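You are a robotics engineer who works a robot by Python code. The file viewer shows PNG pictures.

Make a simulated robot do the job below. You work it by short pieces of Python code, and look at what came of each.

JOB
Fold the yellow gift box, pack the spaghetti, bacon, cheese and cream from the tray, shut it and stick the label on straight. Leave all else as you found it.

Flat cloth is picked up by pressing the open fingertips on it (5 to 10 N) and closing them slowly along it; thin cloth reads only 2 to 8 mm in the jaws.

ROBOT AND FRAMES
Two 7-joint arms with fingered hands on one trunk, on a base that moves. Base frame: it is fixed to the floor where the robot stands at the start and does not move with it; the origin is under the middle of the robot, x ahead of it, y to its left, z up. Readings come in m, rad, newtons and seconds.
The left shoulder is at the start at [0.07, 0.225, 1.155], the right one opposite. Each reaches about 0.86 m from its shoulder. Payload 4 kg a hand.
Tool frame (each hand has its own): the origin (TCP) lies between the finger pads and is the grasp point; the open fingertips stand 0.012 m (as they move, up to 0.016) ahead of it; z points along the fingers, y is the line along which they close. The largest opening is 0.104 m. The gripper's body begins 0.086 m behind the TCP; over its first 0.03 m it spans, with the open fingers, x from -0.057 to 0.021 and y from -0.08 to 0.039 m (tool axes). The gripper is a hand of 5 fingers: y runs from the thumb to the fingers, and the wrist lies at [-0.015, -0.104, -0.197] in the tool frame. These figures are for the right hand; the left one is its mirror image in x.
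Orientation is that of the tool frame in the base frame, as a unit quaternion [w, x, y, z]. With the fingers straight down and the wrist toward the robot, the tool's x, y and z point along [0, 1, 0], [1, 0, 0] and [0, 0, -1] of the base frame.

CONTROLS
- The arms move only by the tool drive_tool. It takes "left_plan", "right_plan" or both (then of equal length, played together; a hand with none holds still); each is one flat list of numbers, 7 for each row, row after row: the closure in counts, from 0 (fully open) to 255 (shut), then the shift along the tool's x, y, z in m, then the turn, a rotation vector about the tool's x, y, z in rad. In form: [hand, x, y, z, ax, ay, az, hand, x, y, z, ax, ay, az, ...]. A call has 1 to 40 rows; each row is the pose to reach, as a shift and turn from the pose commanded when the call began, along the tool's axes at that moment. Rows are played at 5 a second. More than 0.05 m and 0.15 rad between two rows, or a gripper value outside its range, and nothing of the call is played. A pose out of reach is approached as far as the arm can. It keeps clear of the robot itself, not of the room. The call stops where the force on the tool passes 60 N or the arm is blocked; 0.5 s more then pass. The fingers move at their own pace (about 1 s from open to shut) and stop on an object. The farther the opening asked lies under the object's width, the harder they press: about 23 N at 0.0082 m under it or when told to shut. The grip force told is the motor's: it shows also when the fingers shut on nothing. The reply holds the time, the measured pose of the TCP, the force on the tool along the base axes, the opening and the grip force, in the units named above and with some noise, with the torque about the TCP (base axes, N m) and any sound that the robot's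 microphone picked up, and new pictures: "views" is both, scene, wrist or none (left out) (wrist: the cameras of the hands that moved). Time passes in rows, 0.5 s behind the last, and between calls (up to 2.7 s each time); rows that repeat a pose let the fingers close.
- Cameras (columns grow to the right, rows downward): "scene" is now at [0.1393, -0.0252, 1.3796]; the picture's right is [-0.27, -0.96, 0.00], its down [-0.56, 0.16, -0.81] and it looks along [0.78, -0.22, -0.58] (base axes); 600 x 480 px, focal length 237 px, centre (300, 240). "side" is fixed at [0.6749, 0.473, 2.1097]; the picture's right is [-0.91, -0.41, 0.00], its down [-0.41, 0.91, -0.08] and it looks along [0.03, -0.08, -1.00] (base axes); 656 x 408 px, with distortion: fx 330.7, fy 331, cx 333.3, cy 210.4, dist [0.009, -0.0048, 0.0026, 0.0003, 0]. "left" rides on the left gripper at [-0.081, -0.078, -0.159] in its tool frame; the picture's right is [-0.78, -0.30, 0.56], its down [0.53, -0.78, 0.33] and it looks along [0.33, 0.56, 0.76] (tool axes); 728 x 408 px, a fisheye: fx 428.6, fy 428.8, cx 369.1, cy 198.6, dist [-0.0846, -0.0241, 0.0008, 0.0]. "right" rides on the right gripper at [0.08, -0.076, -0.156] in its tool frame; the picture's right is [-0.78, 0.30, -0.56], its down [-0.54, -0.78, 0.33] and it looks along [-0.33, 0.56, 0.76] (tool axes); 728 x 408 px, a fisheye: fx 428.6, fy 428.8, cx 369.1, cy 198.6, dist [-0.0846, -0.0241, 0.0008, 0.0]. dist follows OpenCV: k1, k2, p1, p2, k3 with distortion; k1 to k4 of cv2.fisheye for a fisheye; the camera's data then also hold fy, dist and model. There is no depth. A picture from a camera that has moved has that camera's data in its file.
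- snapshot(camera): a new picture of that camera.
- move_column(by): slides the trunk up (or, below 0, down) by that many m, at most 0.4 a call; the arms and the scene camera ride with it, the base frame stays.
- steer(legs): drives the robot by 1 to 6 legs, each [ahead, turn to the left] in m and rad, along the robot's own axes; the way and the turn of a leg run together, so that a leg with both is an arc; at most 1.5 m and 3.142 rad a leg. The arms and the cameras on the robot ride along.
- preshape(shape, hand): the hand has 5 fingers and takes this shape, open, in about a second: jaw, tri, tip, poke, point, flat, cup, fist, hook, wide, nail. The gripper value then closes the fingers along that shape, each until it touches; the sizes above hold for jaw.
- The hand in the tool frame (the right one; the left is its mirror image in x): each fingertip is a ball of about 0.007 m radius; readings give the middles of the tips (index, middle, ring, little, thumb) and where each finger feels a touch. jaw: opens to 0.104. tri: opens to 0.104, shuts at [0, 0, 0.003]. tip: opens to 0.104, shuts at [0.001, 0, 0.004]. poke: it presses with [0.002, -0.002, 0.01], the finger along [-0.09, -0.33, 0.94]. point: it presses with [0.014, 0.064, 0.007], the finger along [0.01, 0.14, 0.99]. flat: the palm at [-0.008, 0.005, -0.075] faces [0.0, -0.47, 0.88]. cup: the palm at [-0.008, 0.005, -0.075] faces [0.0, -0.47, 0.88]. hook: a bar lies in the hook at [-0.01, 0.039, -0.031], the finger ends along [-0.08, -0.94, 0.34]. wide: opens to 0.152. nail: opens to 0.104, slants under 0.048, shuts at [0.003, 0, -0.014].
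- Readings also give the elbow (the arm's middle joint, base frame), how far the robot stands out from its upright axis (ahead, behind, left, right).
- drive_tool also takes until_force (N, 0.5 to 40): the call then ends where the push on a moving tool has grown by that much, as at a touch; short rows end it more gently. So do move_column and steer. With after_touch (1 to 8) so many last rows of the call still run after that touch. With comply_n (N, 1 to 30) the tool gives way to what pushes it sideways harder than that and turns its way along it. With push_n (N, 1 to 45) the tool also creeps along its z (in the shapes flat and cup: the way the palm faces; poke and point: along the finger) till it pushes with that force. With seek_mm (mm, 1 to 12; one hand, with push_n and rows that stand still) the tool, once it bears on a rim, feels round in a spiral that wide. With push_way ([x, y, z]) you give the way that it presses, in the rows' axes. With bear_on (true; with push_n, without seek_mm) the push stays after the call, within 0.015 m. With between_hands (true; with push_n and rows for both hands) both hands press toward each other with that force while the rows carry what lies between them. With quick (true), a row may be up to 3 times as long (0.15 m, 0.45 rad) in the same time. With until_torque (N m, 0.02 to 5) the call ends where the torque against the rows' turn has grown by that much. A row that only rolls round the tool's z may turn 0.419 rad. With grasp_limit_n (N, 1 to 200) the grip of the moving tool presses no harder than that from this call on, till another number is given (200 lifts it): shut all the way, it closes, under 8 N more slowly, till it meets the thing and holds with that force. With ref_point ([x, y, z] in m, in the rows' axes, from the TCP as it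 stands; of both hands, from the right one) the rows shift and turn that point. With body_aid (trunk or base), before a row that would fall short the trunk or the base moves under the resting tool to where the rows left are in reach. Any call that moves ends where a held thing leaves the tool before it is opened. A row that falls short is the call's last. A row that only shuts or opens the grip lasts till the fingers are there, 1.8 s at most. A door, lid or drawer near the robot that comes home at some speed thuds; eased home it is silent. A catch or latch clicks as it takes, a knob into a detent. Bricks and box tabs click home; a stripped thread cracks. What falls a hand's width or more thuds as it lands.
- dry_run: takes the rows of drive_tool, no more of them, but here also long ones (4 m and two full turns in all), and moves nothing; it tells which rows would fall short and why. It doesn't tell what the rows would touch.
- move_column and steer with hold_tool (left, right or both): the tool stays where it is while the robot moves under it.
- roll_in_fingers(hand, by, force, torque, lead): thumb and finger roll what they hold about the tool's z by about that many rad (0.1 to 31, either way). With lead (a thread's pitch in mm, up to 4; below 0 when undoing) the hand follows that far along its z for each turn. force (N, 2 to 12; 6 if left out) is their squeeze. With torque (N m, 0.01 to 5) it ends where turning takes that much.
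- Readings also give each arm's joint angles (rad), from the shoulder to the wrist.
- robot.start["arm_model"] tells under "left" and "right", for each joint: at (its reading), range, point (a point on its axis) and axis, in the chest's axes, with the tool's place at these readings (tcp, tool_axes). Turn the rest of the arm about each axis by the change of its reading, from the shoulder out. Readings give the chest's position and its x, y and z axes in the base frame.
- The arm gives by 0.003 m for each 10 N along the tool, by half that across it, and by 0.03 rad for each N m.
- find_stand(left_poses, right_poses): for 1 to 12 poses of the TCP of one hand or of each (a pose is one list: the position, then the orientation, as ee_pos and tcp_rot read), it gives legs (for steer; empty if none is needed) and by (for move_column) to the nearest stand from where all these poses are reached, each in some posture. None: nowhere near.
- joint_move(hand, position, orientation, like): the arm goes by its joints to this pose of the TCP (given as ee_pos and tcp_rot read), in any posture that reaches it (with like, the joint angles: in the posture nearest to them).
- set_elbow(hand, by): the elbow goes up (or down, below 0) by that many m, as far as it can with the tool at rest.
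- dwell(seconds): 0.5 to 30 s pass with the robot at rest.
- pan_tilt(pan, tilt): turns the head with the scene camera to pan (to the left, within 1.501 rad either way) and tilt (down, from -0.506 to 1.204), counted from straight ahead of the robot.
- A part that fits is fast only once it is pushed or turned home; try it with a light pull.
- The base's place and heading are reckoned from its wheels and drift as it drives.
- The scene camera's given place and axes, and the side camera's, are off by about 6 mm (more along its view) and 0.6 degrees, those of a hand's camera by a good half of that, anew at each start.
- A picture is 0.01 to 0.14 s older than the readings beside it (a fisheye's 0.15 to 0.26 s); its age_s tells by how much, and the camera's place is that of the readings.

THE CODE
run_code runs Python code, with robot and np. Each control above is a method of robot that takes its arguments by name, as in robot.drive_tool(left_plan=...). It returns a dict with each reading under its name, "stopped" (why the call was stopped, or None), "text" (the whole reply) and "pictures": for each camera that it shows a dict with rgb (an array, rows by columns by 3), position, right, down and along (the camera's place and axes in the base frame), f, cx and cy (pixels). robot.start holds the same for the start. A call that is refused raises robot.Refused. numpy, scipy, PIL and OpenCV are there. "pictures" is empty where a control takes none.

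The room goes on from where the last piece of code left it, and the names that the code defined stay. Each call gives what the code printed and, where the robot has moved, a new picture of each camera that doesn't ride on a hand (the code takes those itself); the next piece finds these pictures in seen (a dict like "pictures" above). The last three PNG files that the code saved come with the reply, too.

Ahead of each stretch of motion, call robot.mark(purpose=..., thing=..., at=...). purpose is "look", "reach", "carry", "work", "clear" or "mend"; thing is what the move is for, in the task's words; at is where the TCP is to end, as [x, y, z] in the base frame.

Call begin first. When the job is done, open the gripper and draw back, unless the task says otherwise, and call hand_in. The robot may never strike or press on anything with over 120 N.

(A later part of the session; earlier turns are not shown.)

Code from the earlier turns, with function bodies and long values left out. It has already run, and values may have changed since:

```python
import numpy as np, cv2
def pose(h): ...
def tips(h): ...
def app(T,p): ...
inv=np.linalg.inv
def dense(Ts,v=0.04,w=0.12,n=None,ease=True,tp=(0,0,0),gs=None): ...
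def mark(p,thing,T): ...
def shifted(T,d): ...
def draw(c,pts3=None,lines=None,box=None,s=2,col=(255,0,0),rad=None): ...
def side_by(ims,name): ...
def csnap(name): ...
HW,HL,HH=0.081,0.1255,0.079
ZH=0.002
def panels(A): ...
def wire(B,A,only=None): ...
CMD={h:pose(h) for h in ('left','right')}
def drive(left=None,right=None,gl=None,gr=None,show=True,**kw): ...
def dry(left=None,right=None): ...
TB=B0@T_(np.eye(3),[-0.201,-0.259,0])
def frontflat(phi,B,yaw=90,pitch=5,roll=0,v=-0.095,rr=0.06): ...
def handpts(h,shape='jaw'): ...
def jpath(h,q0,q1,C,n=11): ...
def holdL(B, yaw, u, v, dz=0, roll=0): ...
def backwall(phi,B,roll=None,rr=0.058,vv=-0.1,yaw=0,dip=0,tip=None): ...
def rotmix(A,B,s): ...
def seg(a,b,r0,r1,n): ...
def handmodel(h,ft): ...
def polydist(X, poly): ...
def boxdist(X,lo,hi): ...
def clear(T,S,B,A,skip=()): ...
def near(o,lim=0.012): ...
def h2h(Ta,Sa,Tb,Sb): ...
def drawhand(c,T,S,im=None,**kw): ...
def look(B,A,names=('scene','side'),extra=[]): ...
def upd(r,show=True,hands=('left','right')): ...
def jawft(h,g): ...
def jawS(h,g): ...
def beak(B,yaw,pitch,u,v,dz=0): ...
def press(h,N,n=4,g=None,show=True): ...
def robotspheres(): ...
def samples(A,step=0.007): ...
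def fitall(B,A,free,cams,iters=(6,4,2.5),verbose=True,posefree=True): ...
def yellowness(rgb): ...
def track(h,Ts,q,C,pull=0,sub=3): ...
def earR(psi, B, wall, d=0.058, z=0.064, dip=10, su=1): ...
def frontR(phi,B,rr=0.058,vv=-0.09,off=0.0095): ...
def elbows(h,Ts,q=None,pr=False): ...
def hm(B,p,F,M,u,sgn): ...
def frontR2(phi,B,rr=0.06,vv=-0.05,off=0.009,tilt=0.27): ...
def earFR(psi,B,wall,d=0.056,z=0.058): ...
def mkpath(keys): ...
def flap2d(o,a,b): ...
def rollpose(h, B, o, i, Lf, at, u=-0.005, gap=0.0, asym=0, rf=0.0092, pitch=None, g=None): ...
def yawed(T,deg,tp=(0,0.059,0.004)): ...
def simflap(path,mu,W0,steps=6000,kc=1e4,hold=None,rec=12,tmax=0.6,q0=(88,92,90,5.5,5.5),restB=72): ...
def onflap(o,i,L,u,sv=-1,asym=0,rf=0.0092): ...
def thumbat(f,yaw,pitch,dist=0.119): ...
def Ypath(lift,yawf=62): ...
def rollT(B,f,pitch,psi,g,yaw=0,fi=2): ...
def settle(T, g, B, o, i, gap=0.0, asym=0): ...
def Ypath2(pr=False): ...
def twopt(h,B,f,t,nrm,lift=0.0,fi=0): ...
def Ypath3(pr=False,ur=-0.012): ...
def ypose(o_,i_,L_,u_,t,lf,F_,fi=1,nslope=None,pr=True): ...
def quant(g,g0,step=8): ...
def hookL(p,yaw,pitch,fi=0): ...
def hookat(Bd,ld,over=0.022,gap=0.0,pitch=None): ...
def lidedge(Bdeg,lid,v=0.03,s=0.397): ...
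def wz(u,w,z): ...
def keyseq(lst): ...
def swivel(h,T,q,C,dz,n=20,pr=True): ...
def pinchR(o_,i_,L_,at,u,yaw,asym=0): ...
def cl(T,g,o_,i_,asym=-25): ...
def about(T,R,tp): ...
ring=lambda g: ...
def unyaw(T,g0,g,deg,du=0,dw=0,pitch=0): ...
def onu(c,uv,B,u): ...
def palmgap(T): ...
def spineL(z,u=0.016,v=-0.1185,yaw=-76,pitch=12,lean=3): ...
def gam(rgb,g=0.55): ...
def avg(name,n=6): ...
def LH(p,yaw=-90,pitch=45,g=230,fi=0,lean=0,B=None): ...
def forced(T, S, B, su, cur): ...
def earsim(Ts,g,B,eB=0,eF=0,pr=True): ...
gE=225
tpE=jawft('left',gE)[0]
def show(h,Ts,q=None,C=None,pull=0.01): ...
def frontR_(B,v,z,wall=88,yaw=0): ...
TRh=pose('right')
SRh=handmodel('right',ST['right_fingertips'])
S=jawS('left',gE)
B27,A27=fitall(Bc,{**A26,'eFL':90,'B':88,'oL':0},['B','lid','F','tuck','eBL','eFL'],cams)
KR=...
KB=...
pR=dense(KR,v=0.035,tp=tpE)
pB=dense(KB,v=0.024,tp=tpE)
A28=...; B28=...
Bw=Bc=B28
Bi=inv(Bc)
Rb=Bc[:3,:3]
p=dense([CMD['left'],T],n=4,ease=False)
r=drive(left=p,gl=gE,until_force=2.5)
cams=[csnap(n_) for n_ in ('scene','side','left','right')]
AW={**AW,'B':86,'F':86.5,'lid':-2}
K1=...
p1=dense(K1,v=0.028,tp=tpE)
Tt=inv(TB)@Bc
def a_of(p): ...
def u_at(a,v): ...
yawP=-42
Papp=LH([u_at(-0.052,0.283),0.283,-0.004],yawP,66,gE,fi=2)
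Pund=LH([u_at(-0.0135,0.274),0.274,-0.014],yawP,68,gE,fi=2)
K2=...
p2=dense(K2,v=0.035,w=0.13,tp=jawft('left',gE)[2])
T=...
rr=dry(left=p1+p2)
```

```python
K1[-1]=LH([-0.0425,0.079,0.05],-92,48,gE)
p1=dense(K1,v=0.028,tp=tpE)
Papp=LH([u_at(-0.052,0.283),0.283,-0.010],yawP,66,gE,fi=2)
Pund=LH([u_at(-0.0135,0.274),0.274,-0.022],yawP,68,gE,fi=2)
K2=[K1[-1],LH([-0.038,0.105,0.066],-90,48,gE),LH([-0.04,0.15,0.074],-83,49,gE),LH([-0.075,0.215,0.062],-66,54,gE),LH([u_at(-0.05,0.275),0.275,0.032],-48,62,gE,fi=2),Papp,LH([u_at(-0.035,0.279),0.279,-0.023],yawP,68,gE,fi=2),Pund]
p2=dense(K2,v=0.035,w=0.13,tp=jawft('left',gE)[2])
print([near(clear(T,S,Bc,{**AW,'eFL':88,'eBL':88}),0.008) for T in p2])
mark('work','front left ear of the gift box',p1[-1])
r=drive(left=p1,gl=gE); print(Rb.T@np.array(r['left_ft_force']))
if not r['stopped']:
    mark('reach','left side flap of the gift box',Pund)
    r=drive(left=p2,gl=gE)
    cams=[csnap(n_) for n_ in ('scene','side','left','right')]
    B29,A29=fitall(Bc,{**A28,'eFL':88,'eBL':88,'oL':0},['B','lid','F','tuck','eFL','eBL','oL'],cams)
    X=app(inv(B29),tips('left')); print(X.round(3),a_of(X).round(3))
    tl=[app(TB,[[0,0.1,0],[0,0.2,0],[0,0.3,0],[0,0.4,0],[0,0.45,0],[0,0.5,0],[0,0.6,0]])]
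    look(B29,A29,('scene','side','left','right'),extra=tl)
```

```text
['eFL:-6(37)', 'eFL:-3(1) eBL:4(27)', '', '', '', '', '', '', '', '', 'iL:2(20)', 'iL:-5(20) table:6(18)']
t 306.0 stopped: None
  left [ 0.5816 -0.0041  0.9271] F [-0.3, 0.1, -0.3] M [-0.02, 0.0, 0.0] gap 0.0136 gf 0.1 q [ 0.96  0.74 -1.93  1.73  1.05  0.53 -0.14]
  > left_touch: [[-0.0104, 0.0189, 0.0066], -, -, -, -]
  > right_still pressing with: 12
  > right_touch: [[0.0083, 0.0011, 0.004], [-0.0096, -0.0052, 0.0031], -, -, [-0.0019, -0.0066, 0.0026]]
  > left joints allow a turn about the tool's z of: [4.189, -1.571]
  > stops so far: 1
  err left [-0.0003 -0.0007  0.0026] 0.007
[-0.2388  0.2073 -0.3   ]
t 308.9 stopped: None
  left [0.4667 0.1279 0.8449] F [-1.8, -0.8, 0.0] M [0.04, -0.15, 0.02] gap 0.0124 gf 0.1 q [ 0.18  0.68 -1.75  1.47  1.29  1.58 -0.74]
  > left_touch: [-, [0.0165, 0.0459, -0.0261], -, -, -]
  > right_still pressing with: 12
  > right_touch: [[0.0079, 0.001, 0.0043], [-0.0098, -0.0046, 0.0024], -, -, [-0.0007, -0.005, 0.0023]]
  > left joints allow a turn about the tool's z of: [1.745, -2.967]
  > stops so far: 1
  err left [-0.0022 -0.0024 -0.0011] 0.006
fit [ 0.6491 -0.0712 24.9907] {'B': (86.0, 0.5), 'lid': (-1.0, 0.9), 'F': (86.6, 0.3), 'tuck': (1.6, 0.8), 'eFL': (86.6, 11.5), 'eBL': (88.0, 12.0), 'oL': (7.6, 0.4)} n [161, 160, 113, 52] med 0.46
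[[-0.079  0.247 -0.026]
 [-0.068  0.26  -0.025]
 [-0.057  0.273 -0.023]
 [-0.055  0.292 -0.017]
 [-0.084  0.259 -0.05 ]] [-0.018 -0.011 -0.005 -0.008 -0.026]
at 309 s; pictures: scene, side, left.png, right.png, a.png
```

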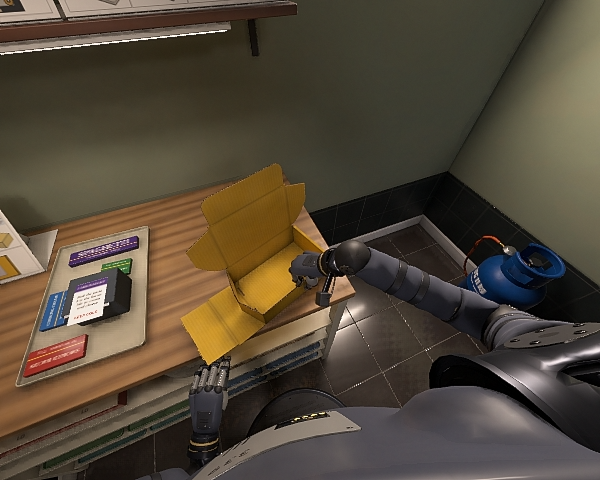

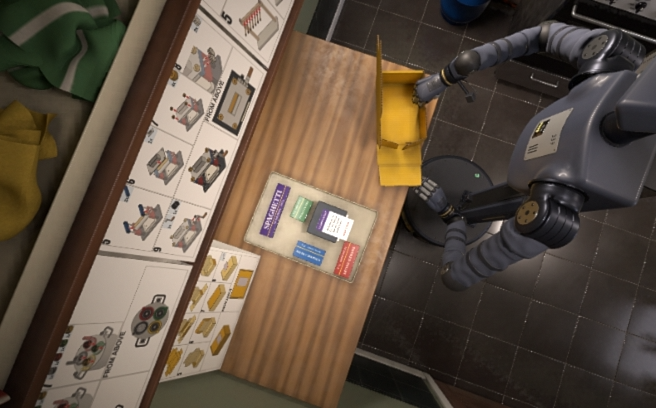

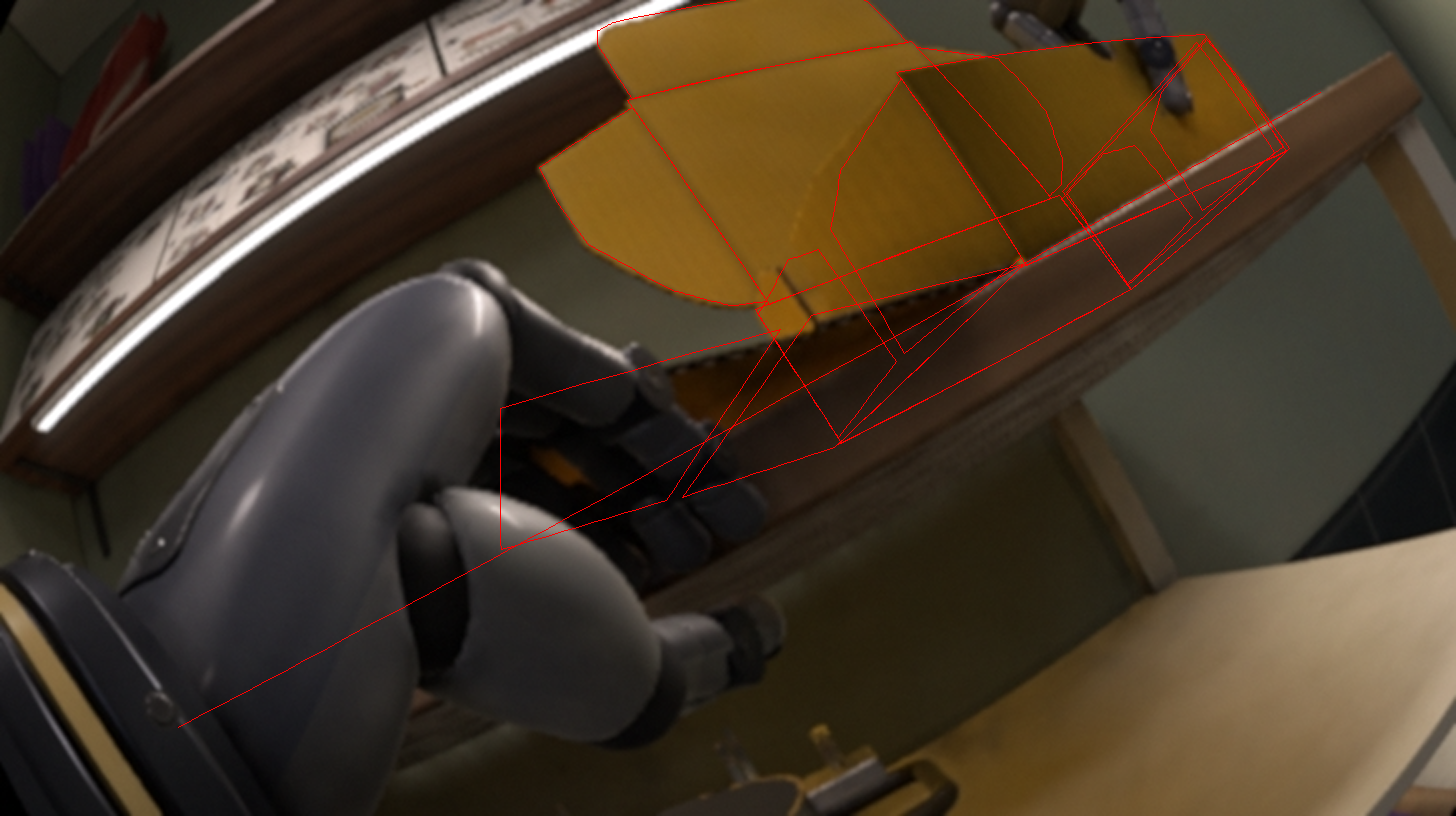

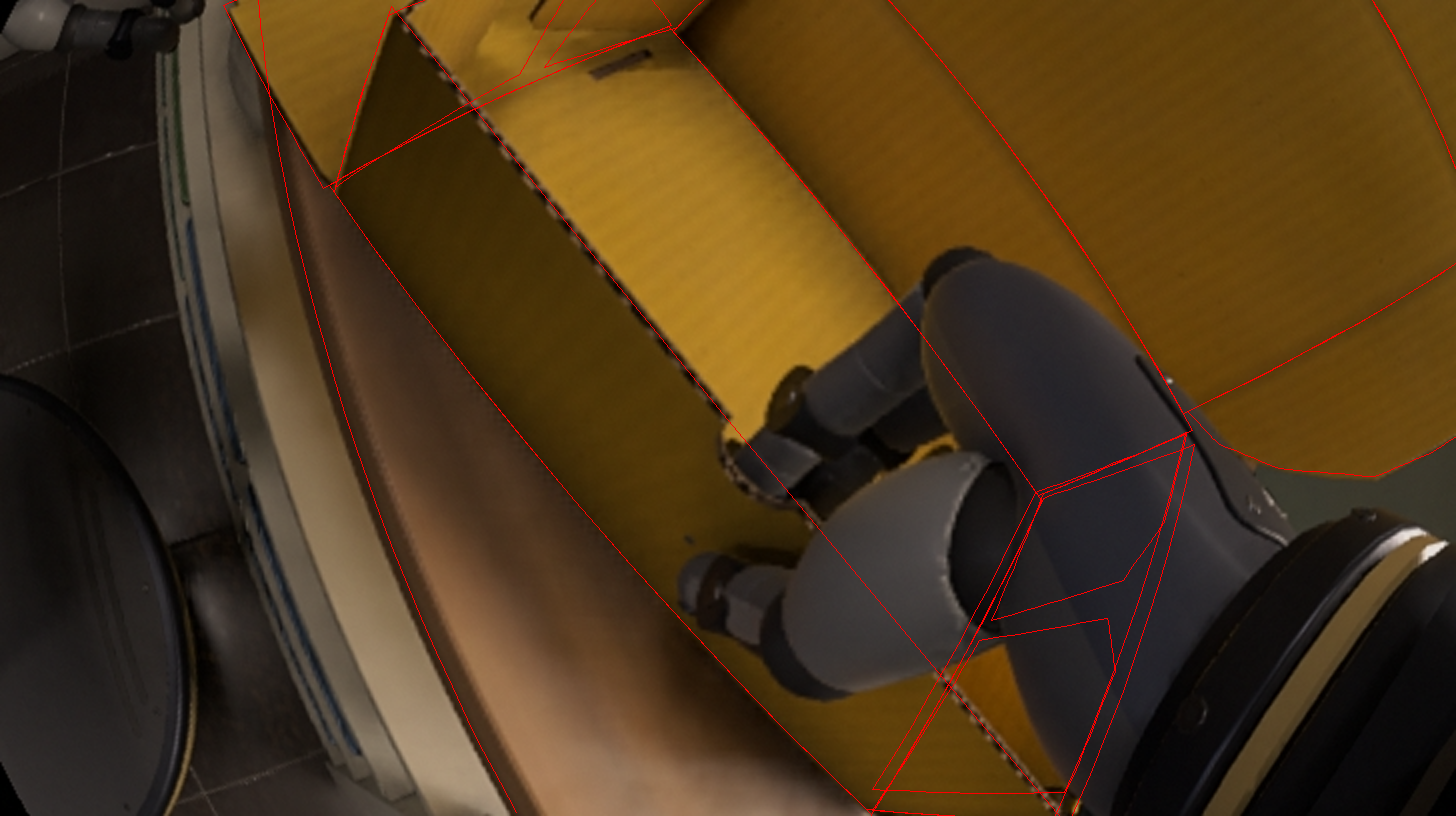

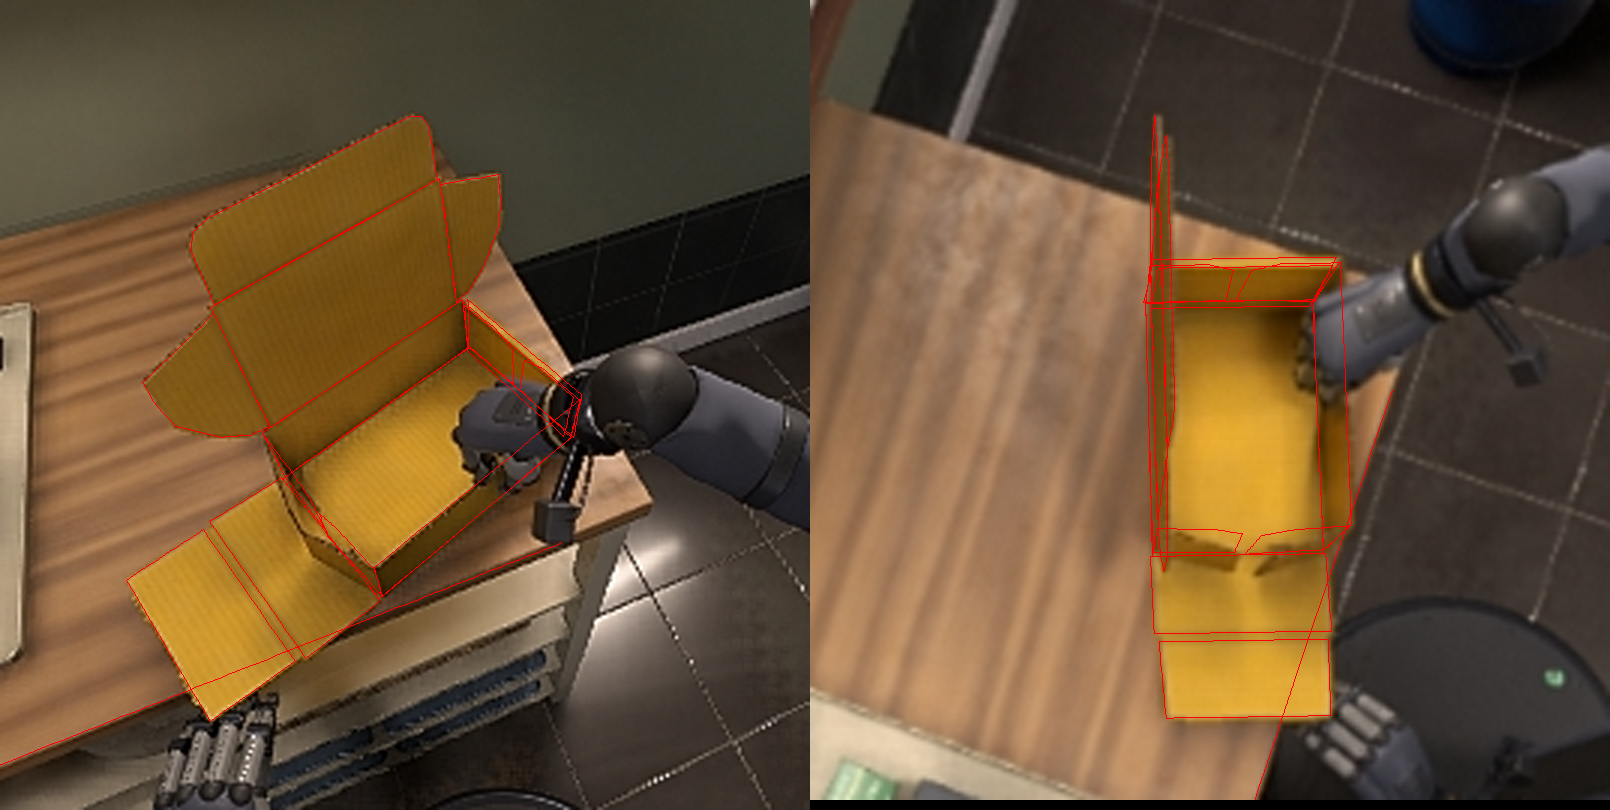

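```python
Bw=Bc=B29; Bi=inv(Bc); Rb=Bc[:3,:3]; Tt=inv(TB)@Bc
cl_=cams[2]; cs_=cams[1]
draw(cs_,lines=sum([wire(Bc,{**A29,'eBL':a,'eFL':a},only=['eBL','eFL']) for a in (74,)],[]),box=(370,125,435,175),s=14).save('e.png')
CMD['left']=shifted(CMD['left'],[-0.0012,-0.0018,-0.0008])
AW={**AW,'eFL':90,'eBL':90}
def flapforce(T,S,B,i=0,start=110):
    X=app(inv(B)@T,S[:,:3])
    for o in np.arange(start,-1,-0.5):
        P=panels({'oL':o,'iL':i}); d=np.minimum(*[polydist(app(inv(P[k][0]),X),P[k][1]) for k in ('oL','iL')])-S[:,3]
        if d.min()<=0: return o,int(d.argmin()),X[d.argmin()].round(3)
    return 0,-1,None
def pol(th,r,u): return [u,HL+r*np.cos(np.radians(th)),ZH+r*np.sin(np.radians(th))]
KL=[CMD['left']]+[LH(pol(th,r,u),yw,pt,gE,fi=2) for th,r,u,yw,pt in [(3.5,0.145,-0.060,-45,68),(15,0.142,-0.051,-50,68),(30,0.14,-0.041,-60,67),(50,0.138,-0.022,-75,63),(70,0.137,0.002,-86,59),(85.0,0.138,0.020,-90,56)]]
tpR=jawft('left',gE)[2]
pL=dense(KL,v=0.02,w=0.1,tp=tpR); print(len(pL))
for T in [CMD['left']]+pL:
    X=app(Bi@T,jawft('left',gE)); print(X[2].round(3),flapforce(T,S,Bc),near(clear(T,S,Bc,AW,skip=('oL','iL')),0.014))
q=show('left',KL)
```

```text
15
[-0.056  0.272 -0.023] (np.float64(9.0), 13, array([-0.082,  0.273,  0.017])) table:8(18)
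[-0.058  0.272 -0.014] (np.float64(12.0), 13, array([-0.084,  0.273,  0.025])) table:9(18)
[-0.06   0.271  0.002] (np.float64(17.0), 13, array([-0.085,  0.272,  0.041])) table:11(18)
[-0.059  0.269  0.02 ] (np.float64(24.0), 13, array([-0.084,  0.27 ,  0.059])) 
[-0.052  0.263  0.037] (np.float64(31.5), 13, array([-0.077,  0.266,  0.076])) 
[-0.047  0.257  0.054] (np.float64(37.5), 13, array([-0.072,  0.261,  0.094])) 
[-0.042  0.248  0.07 ] (np.float64(42.0), 13, array([-0.066,  0.255,  0.11 ])) 
[-0.036  0.238  0.084] (np.float64(47.5), 4, array([-0.078,  0.243,  0.118])) 
[-0.029  0.227  0.097] (np.float64(52.5), 12, array([-0.05 ,  0.232,  0.126])) 
[-0.022  0.215  0.107] (np.float64(58.0), 12, array([-0.042,  0.22 ,  0.138])) 
[-0.014  0.201  0.117] (np.float64(63.5), 11, array([-0.032,  0.203,  0.136])) 
[-0.005  0.186  0.125] (np.float64(69.5), 0, array([-0.038,  0.179,  0.122])) 
[0.003 0.17  0.131] (np.float64(76.0), 0, array([-0.03 ,  0.165,  0.129])) 
[0.012 0.154 0.136] (np.float64(82.5), 0, array([-0.021,  0.15 ,  0.133])) 
[0.017 0.143 0.139] (np.float64(87.5), 0, array([-0.016,  0.14 ,  0.136])) 
[0.02  0.138 0.139] (np.float64(89.5), 9, array([0.004, 0.135, 0.136])) 
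[0.468 0.128 0.845] [ 0.14  0.69 -1.69  1.47  1.26  1.55 -0.73] e0.000 m0.46 elb [0.27 0.42 1.06] wr [0.26 0.22 0.82]
[0.465 0.125 0.879] [ 0.12  0.76 -1.65  1.63  1.23  1.49 -0.8 ] e0.000 m0.52 elb [0.26 0.44 1.07] wr [0.26 0.22 0.86]
[0.474 0.124 0.907] [ 0.15  0.85 -1.63  1.75  1.19  1.38 -0.78] e0.000 m0.63 elb [0.26 0.46 1.09] wr [0.28 0.23 0.88]
[0.486 0.117 0.94 ] [ 0.25  0.97 -1.63  1.87  1.14  1.2  -0.68] e0.000 m0.64 elb [0.28 0.49 1.13] wr [0.31 0.26 0.92]
[0.513 0.102 0.976] [ 0.46  1.09 -1.64  1.98  1.03  0.9  -0.43] e0.000 m0.53 elb [0.3  0.51 1.17] wr [0.38 0.28 0.97]
[0.55 0.08 1.  ] [ 0.69  1.09 -1.65  1.97  0.89  0.67 -0.11] e0.000 m0.54 elb [0.34 0.51 1.19] wr [0.46 0.28 1.01]
[0.581 0.059 1.009] [ 0.81  1.02 -1.65  1.93  0.82  0.55  0.05] e0.000 m0.59 elb [0.37 0.5  1.19] wr [0.5  0.27 1.03]
at 309 s; pictures: e.png
```

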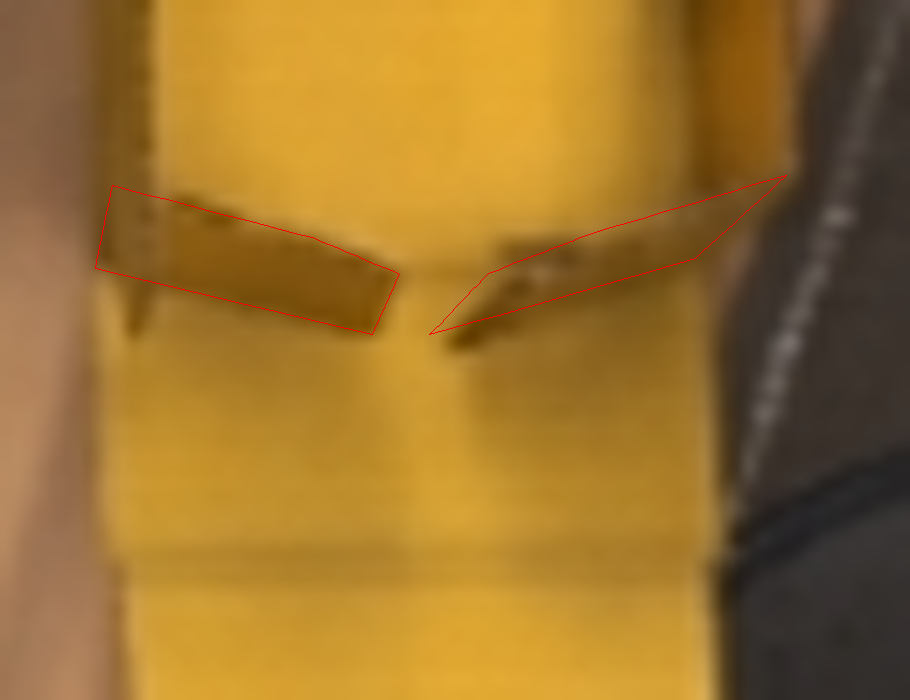

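```python
KL=[CMD['left']]+[LH(pol(th,r,u),yw,pt,gE,fi=2) for th,r,u,yw,pt in [(3.5,0.145,-0.060,-45,68),(15,0.142,-0.052,-50,68),(30,0.139,-0.043,-60,67),(50,0.137,-0.022,-75,63),(70,0.136,0.002,-86,59),(85.0,0.137,0.020,-90,56)]]
pL1=dense(KL[:4],v=0.018,w=0.1,tp=tpR)
mark('work','left side flap of the gift box',KL[-1])
r=drive(left=pL1,gl=gE); print(Rb.T@np.array(r['left_ft_force']))
cams=[csnap(n_) for n_ in ('scene','side','left','right')]
B30,A30=fitall(Bc,{**A29,'eFL':85,'eBL':85,'oL':38,'iL':10},['B','lid','F','oL','iL'],cams)
print(app(inv(B30),tips('left')).round(3))
look(B30,A30,('scene','side','left','right'))
```

```text
t 311.0 stopped: None
  left [0.4836 0.1155 0.9374] F [-1.6, 2.0, -1.5] M [-0.04, -0.01, 0.0] gap 0.013 gf 0.1 q [ 0.38  0.96 -1.8   1.87  1.2   1.28 -0.72]
  > left_touch: [[-0.0091, 0.0168, 0.0062], [0.009, 0.0343, -0.001], -, -, -]
  > right_still pressing with: 12
  > right_touch: [[0.007, 0.0011, 0.0045], [-0.0091, -0.0052, 0.0036], -, -, [-0.0016, -0.0059, 0.0018]]
  > left joints allow a turn about the tool's z of: [4.712, -2.618]
  > stops so far: 1
  err left [-0.0013  0.0002 -0.0023] 0.003
[-0.6053  2.4887 -1.5   ]
fit [ 0.6506 -0.0724 24.1104] {'B': (85.3, 0.4), 'lid': (0.0, 0.6), 'F': (83.6, 0.7), 'oL': (22.5, 0.6), 'iL': (40.5, 0.9)} n [155, 172, 143, 40] med 0.7
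[[-0.077  0.231  0.066]
 [-0.061  0.237  0.066]
 [-0.049  0.248  0.07 ]
 [-0.041  0.266  0.076]
 [-0.078  0.242  0.043]]
at 311 s; pictures: scene, side, left.png, right.png, a.png
```

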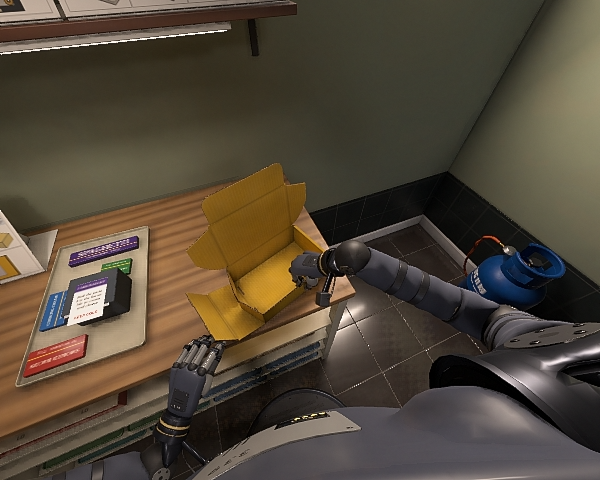

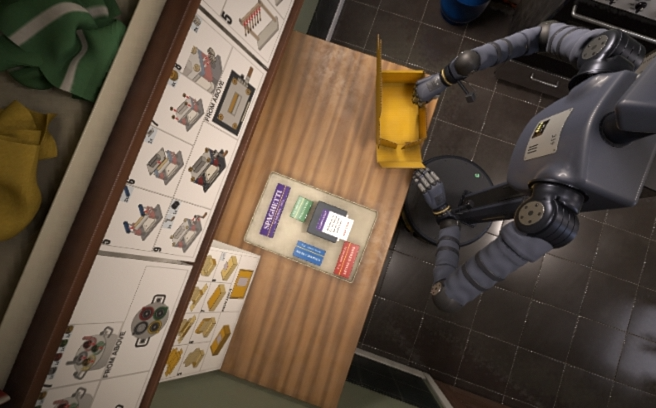

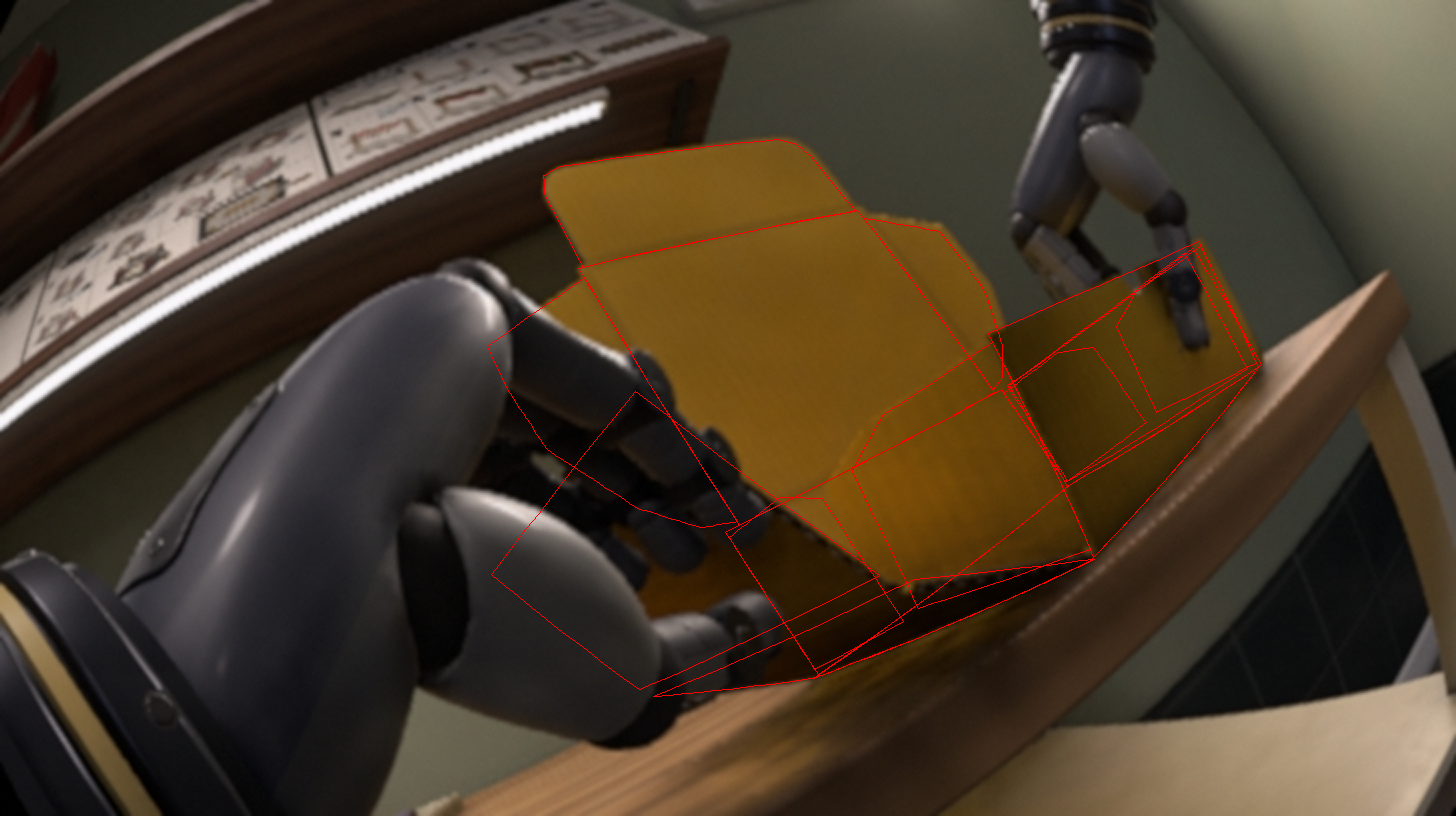

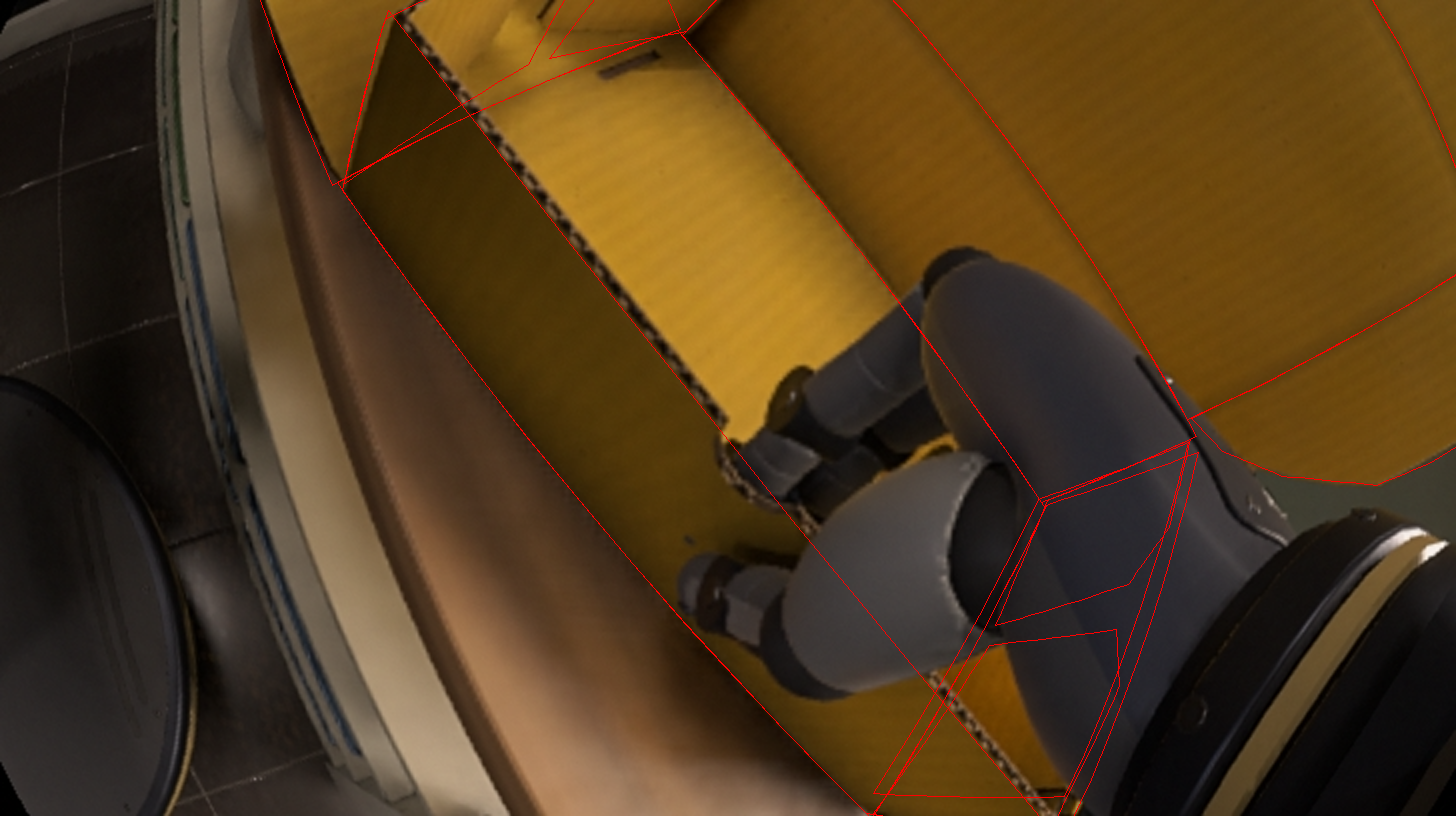

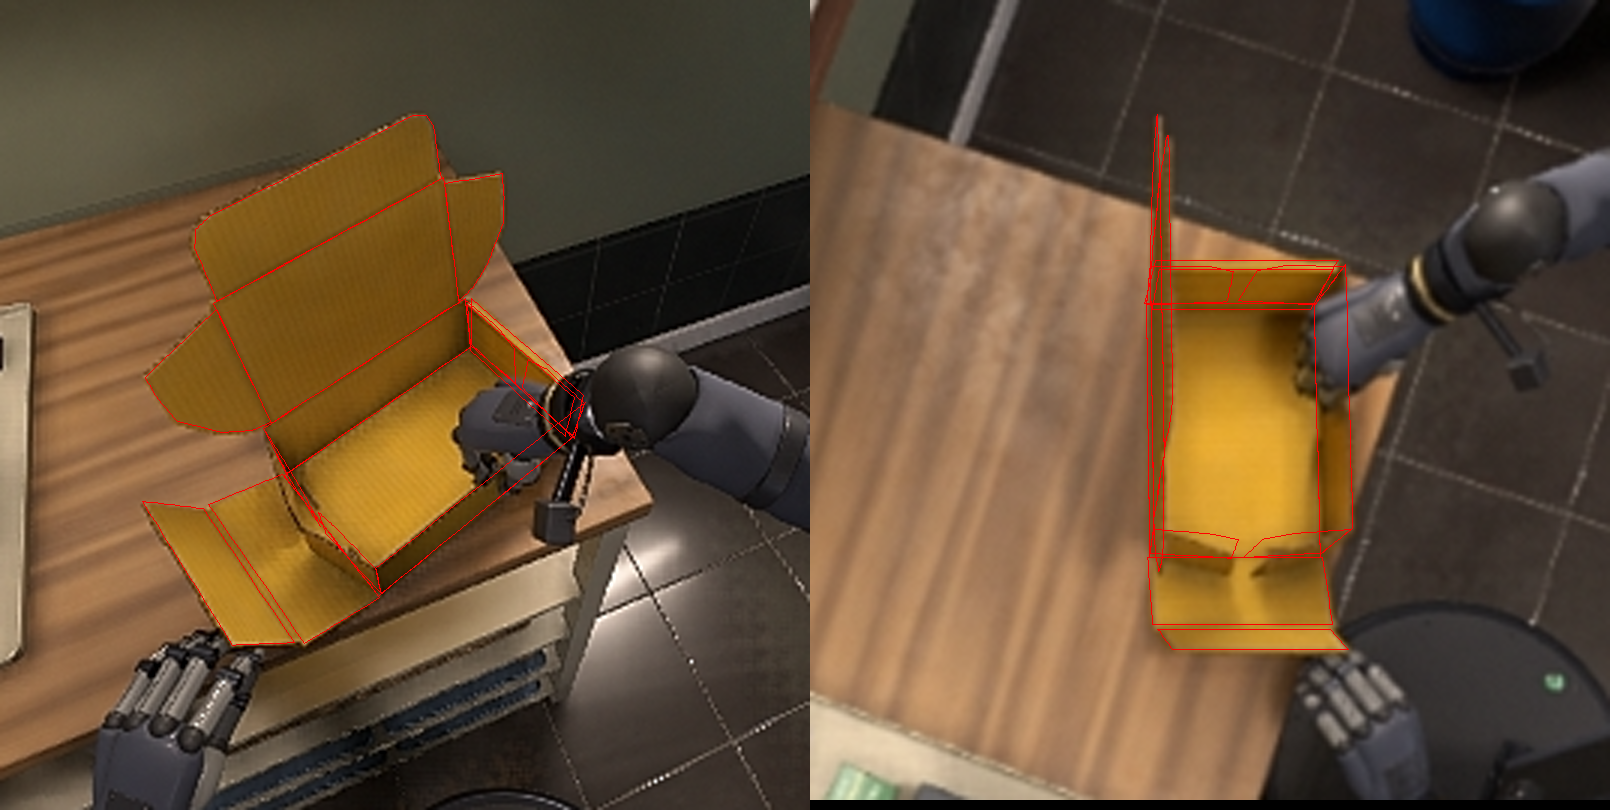

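```python
cams=[avg(n_,5) for n_ in ('scene','side','left','right')]
B31,A31=fitall(B30,{**A30,'eFL':73,'eBL':75},['B','lid','F','oL','iL'],cams)
draw(cams[1],lines=wire(B31,A31,only=['eBL','eFL','oL']),box=(370,125,435,175),s=14).save('e.png')
c=dict(cams[2]); c['rgb']=gam(c['rgb'],0.6)
side_by([draw(c,box=(380,150,580,330),s=4),draw(c,lines=wire(B31,A31,only=['eBL','eFL','oL','F']),box=(380,150,580,330),s=4)],'l.png')
c=dict(cams[3]); c['rgb']=gam(c['rgb'],0.6)
side_by([draw(c,box=(180,0,360,70),s=5),draw(c,lines=wire(B31,A31,only=['eBL','eFL','oL','F']),box=(180,0,360,70),s=5)],'r.png')
```

```text
fit [ 0.6506 -0.0725 24.1327] {'B': (85.3, 0.5), 'lid': (0.0, 0.6), 'F': (83.3, 0.6), 'oL': (22.2, 0.6), 'iL': (40.7, 0.9)} n [156, 177, 147, 41] med 0.68
at 311 s; pictures: e.png, l.png, r.png
```

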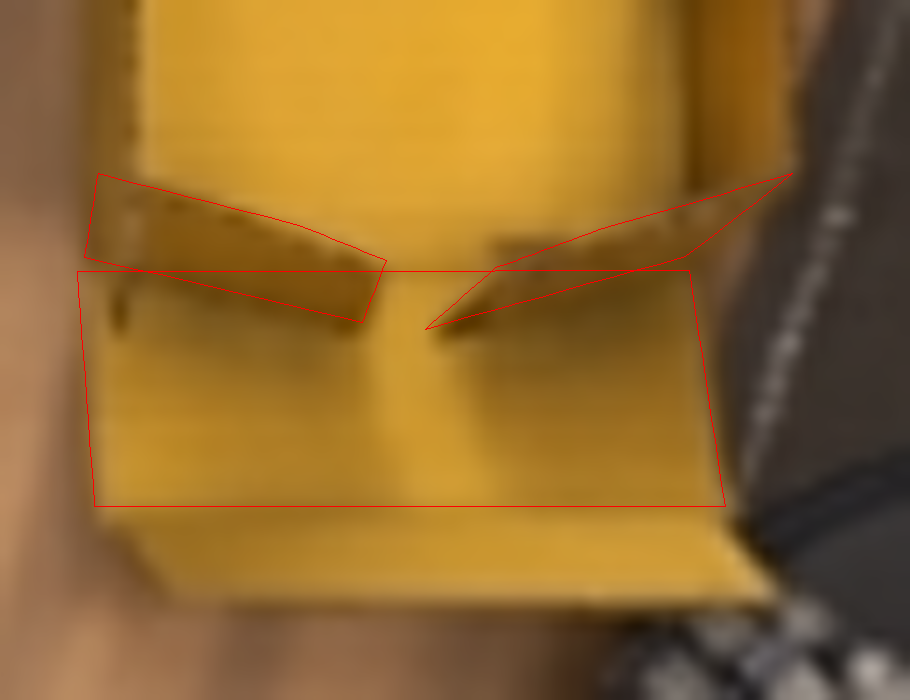

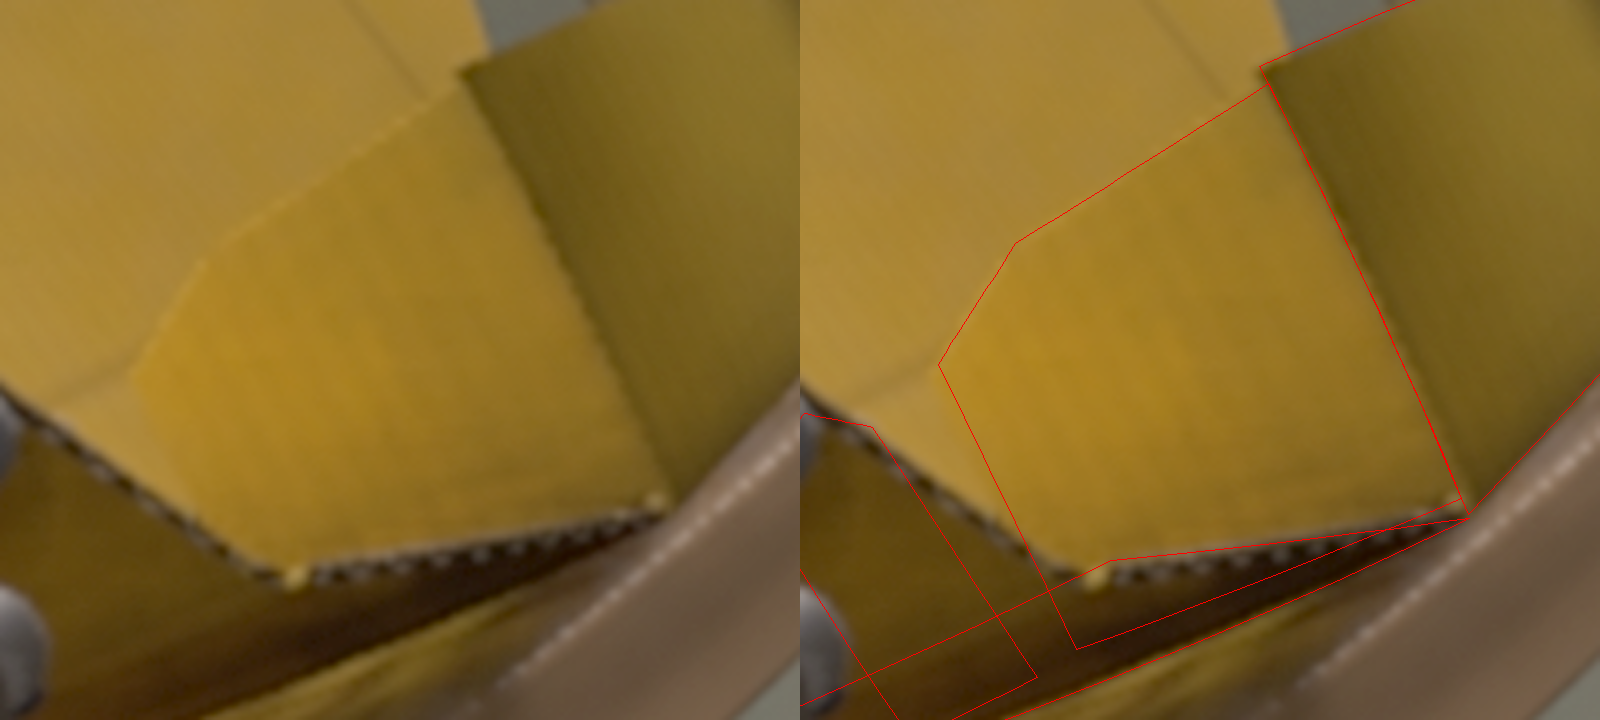

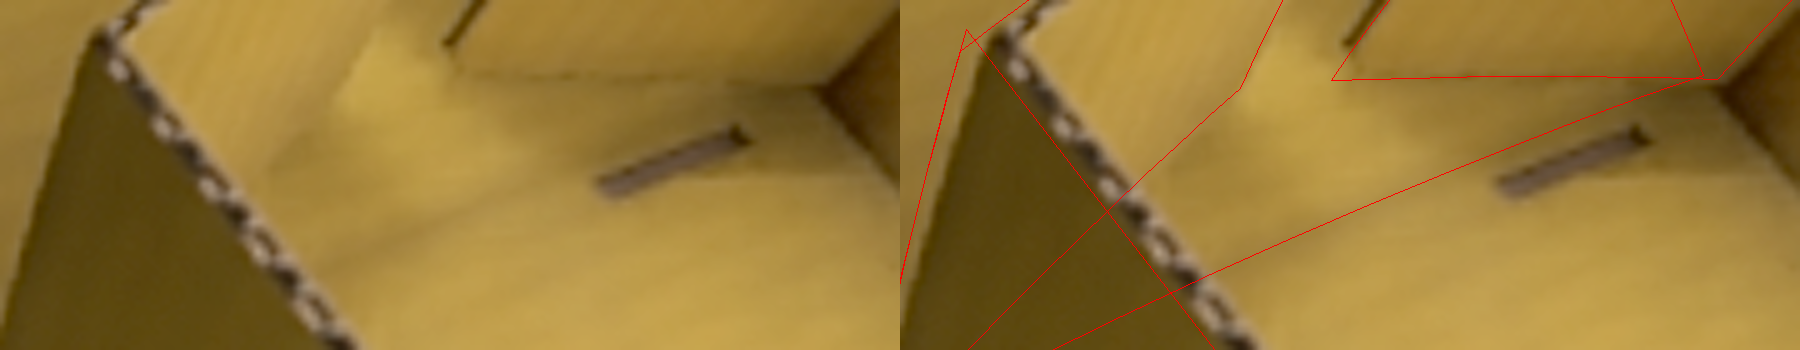

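```python
Bw=Bc=B31; Bi=inv(Bc); Rb=Bc[:3,:3]; Tt=inv(TB)@Bc
def onL(o,i,L,u,asym=0): return onflap(o,i,L,u,sv=1,asym=asym)
def seat(T,g,o,i,asym=0,gap=0.0,pr=True):
    # slide along the inner wall's normal until the first finger sphere touches it
    S=jawS('left',g)[:36]; P,d,n=flap2d(o,i/2-asym,i/2+asym)
    nr=np.array([0,n[2][0],-n[2][1]]); p0=np.array([0,HL-P[2][0],ZH+P[2][1]]); dv=np.array([0,-d[2][0],d[2][1]])
    X=app(Bi@T,S[:,:3]); h=(X-p0)@nr-S[:,3]-0.0017; L=(X-p0)@dv; ok=(L>-0.004)&(L<0.0775)&(abs(X[:,0])<0.08); h=np.where(ok,h,9); j=h.argmin()
    T2=shifted(T,-Rb@nr*(h[j]-gap))
    if pr: print('o',o,'i',i,'sphere',j,'L %.3f'%L[j],'tips',app(Bi@T2,jawft('left',g))[[0,1,4]].round(3).tolist(),near(clear(T2,jawS('left',g),Bc,{**AW,'oL':o,'iL':i},skip=('iL',)),0.012))
    return T2
seat(pose('left'),gE,22,41); print((seat(pose('left'),gE,22,41,pr=False)[:3,3]-pose('left')[:3,3]).round(4))
g2=240
Ta=seat(LH(onL(21,38,0.017,-0.038)[0],-72,78,g2,fi=0),g2,21,38)
Tb=seat(LH(onL(34,42,0.021,-0.034)[0],-75,74,g2,fi=0),g2,34,42)
show('left',[Ta,Tb]); print(app(inv(TB),app(Ta,[0.015,-0.104,-0.197])))
```

```text
o 22 i 41 sphere 0 L 0.038 tips [[-0.075, 0.229, 0.066], [-0.061, 0.237, 0.066], [-0.076, 0.242, 0.042]] 
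[-0.0003  0.0006 -0.0004]
o 21 i 38 sphere 0 L 0.017 tips [[-0.038, 0.221, 0.045], [-0.022, 0.226, 0.045], [-0.034, 0.228, 0.025]] table:11(40)
o 34 i 42 sphere 0 L 0.021 tips [[-0.034, 0.208, 0.07], [-0.018, 0.213, 0.07], [-0.03, 0.216, 0.05]] 
[0.526 0.122 0.917] [ 0.47  0.84 -1.78  1.48  0.93  1.4  -0.27] e0.000 m0.60 elb [0.33 0.46 1.11] wr [0.39 0.29 0.86]
[0.534 0.113 0.943] [ 0.52  0.92 -1.75  1.64  0.92  1.23 -0.26] e0.000 m0.78 elb [0.33 0.48 1.13] wr [0.41 0.29 0.9 ]
[-0.0935  0.5682 -0.0244]
at 311 s; pictures: none, as the robot has not moved
```

```python
Ta=seat(LH(onL(21,38,0.017,-0.050)[0],-70,70,g2,fi=0),g2,21,38)
Tb=seat(LH(onL(34,42,0.020,-0.046)[0],-73,68,g2,fi=0),g2,34,42)
r=press('right',16,n=2,show=False); print(r['right_ft_force'],r['stopped'])
pa=dense([CMD['left'],Ta],n=4); pb=dense([Ta,Tb],n=6,ease=False)
mark('work','left side flap of the gift box',Tb)
r=drive(left=pa,gl=g2); print(Rb.T@np.array(r['left_ft_force']))
r=drive(left=pb,gl=g2,until_force=5); print(Rb.T@np.array(r['left_ft_force']))
cams=[csnap(n_) for n_ in ('scene','side','left','right')]
B32,A32=fitall(Bc,{**A31,'eFL':80,'eBL':80,'oL':32,'iL':42},['B','lid','F','oL','iL'],cams,iters=(9,6,4,2.5))
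print(app(inv(B32),tips('left')).round(3))
look(B32,A32,('scene','side','left','right'))
```

```text
o 21 i 38 sphere 13 L 0.066 tips [[-0.05, 0.222, 0.044], [-0.034, 0.228, 0.044], [-0.047, 0.232, 0.025]] 
o 34 i 42 sphere 0 L 0.020 tips [[-0.046, 0.208, 0.069], [-0.03, 0.213, 0.069], [-0.043, 0.218, 0.05]] 
[1.9, 0.2, 15.9] None
t 313.1 stopped: None
  left [0.5124 0.1212 0.9173] F [-1.4, 1.4, -1.9] M [-0.04, -0.02, 0.03] gap 0.0051 gf 0.0 q [ 0.51  0.92 -1.86  1.65  1.05  1.28 -0.41]
  > left_touch: [-, [0.0086, 0.0302, -0.0019], -, -, -]
  > right_still pressing with: 16
  > right_touch: [[0.0071, 0.0017, 0.004], [-0.0076, -0.0052, 0.0036], -, -, [-0.0022, -0.006, 0.002]]
  > left joints allow a turn about the tool's z of: [5.061, -2.443]
  > stops so far: 1
  err left [-0.0006  0.0016  0.0002] 0.005
[-0.7052  1.85   -1.9   ]
t 314.8 stopped: None
  left [0.5217 0.1127 0.9441] F [-2.6, 4.0, -2.2] M [0.03, -0.02, -0.01] gap 0.0065 gf 0.1 q [ 0.58  0.98 -1.85  1.77  1.05  1.15 -0.39]
  > left_touch: [[-0.0101, 0.0076, 0.0114], -, -, -, -]
  > right_still pressing with: 16
  > right_touch: [[0.0071, 0.0014, 0.0042], [-0.008, -0.0048, 0.0037], -, -, [-0.0026, -0.0066, 0.0018]]
  > left joints allow a turn about the tool's z of: [2.269, -2.269]
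  > stops so far: 1
  err left [-0.001   0.004   0.0016] 0.004
[-0.7374  4.7134 -2.2   ]
fit [ 0.6502 -0.0721 24.3214] {'B': (85.3, 0.5), 'lid': (-0.3, 0.6), 'F': (85.4, 0.5), 'oL': (37.9, 0.6), 'iL': (41.6, 1.0)} n [129, 159, 124, 34] med 0.51
[[-0.045  0.215  0.069]
 [-0.028  0.215  0.073]
 [-0.014  0.225  0.074]
 [-0.003  0.239  0.08 ]
 [-0.041  0.223  0.053]]
at 315 s; pictures: scene, side, left.png, right.png, a.png
```

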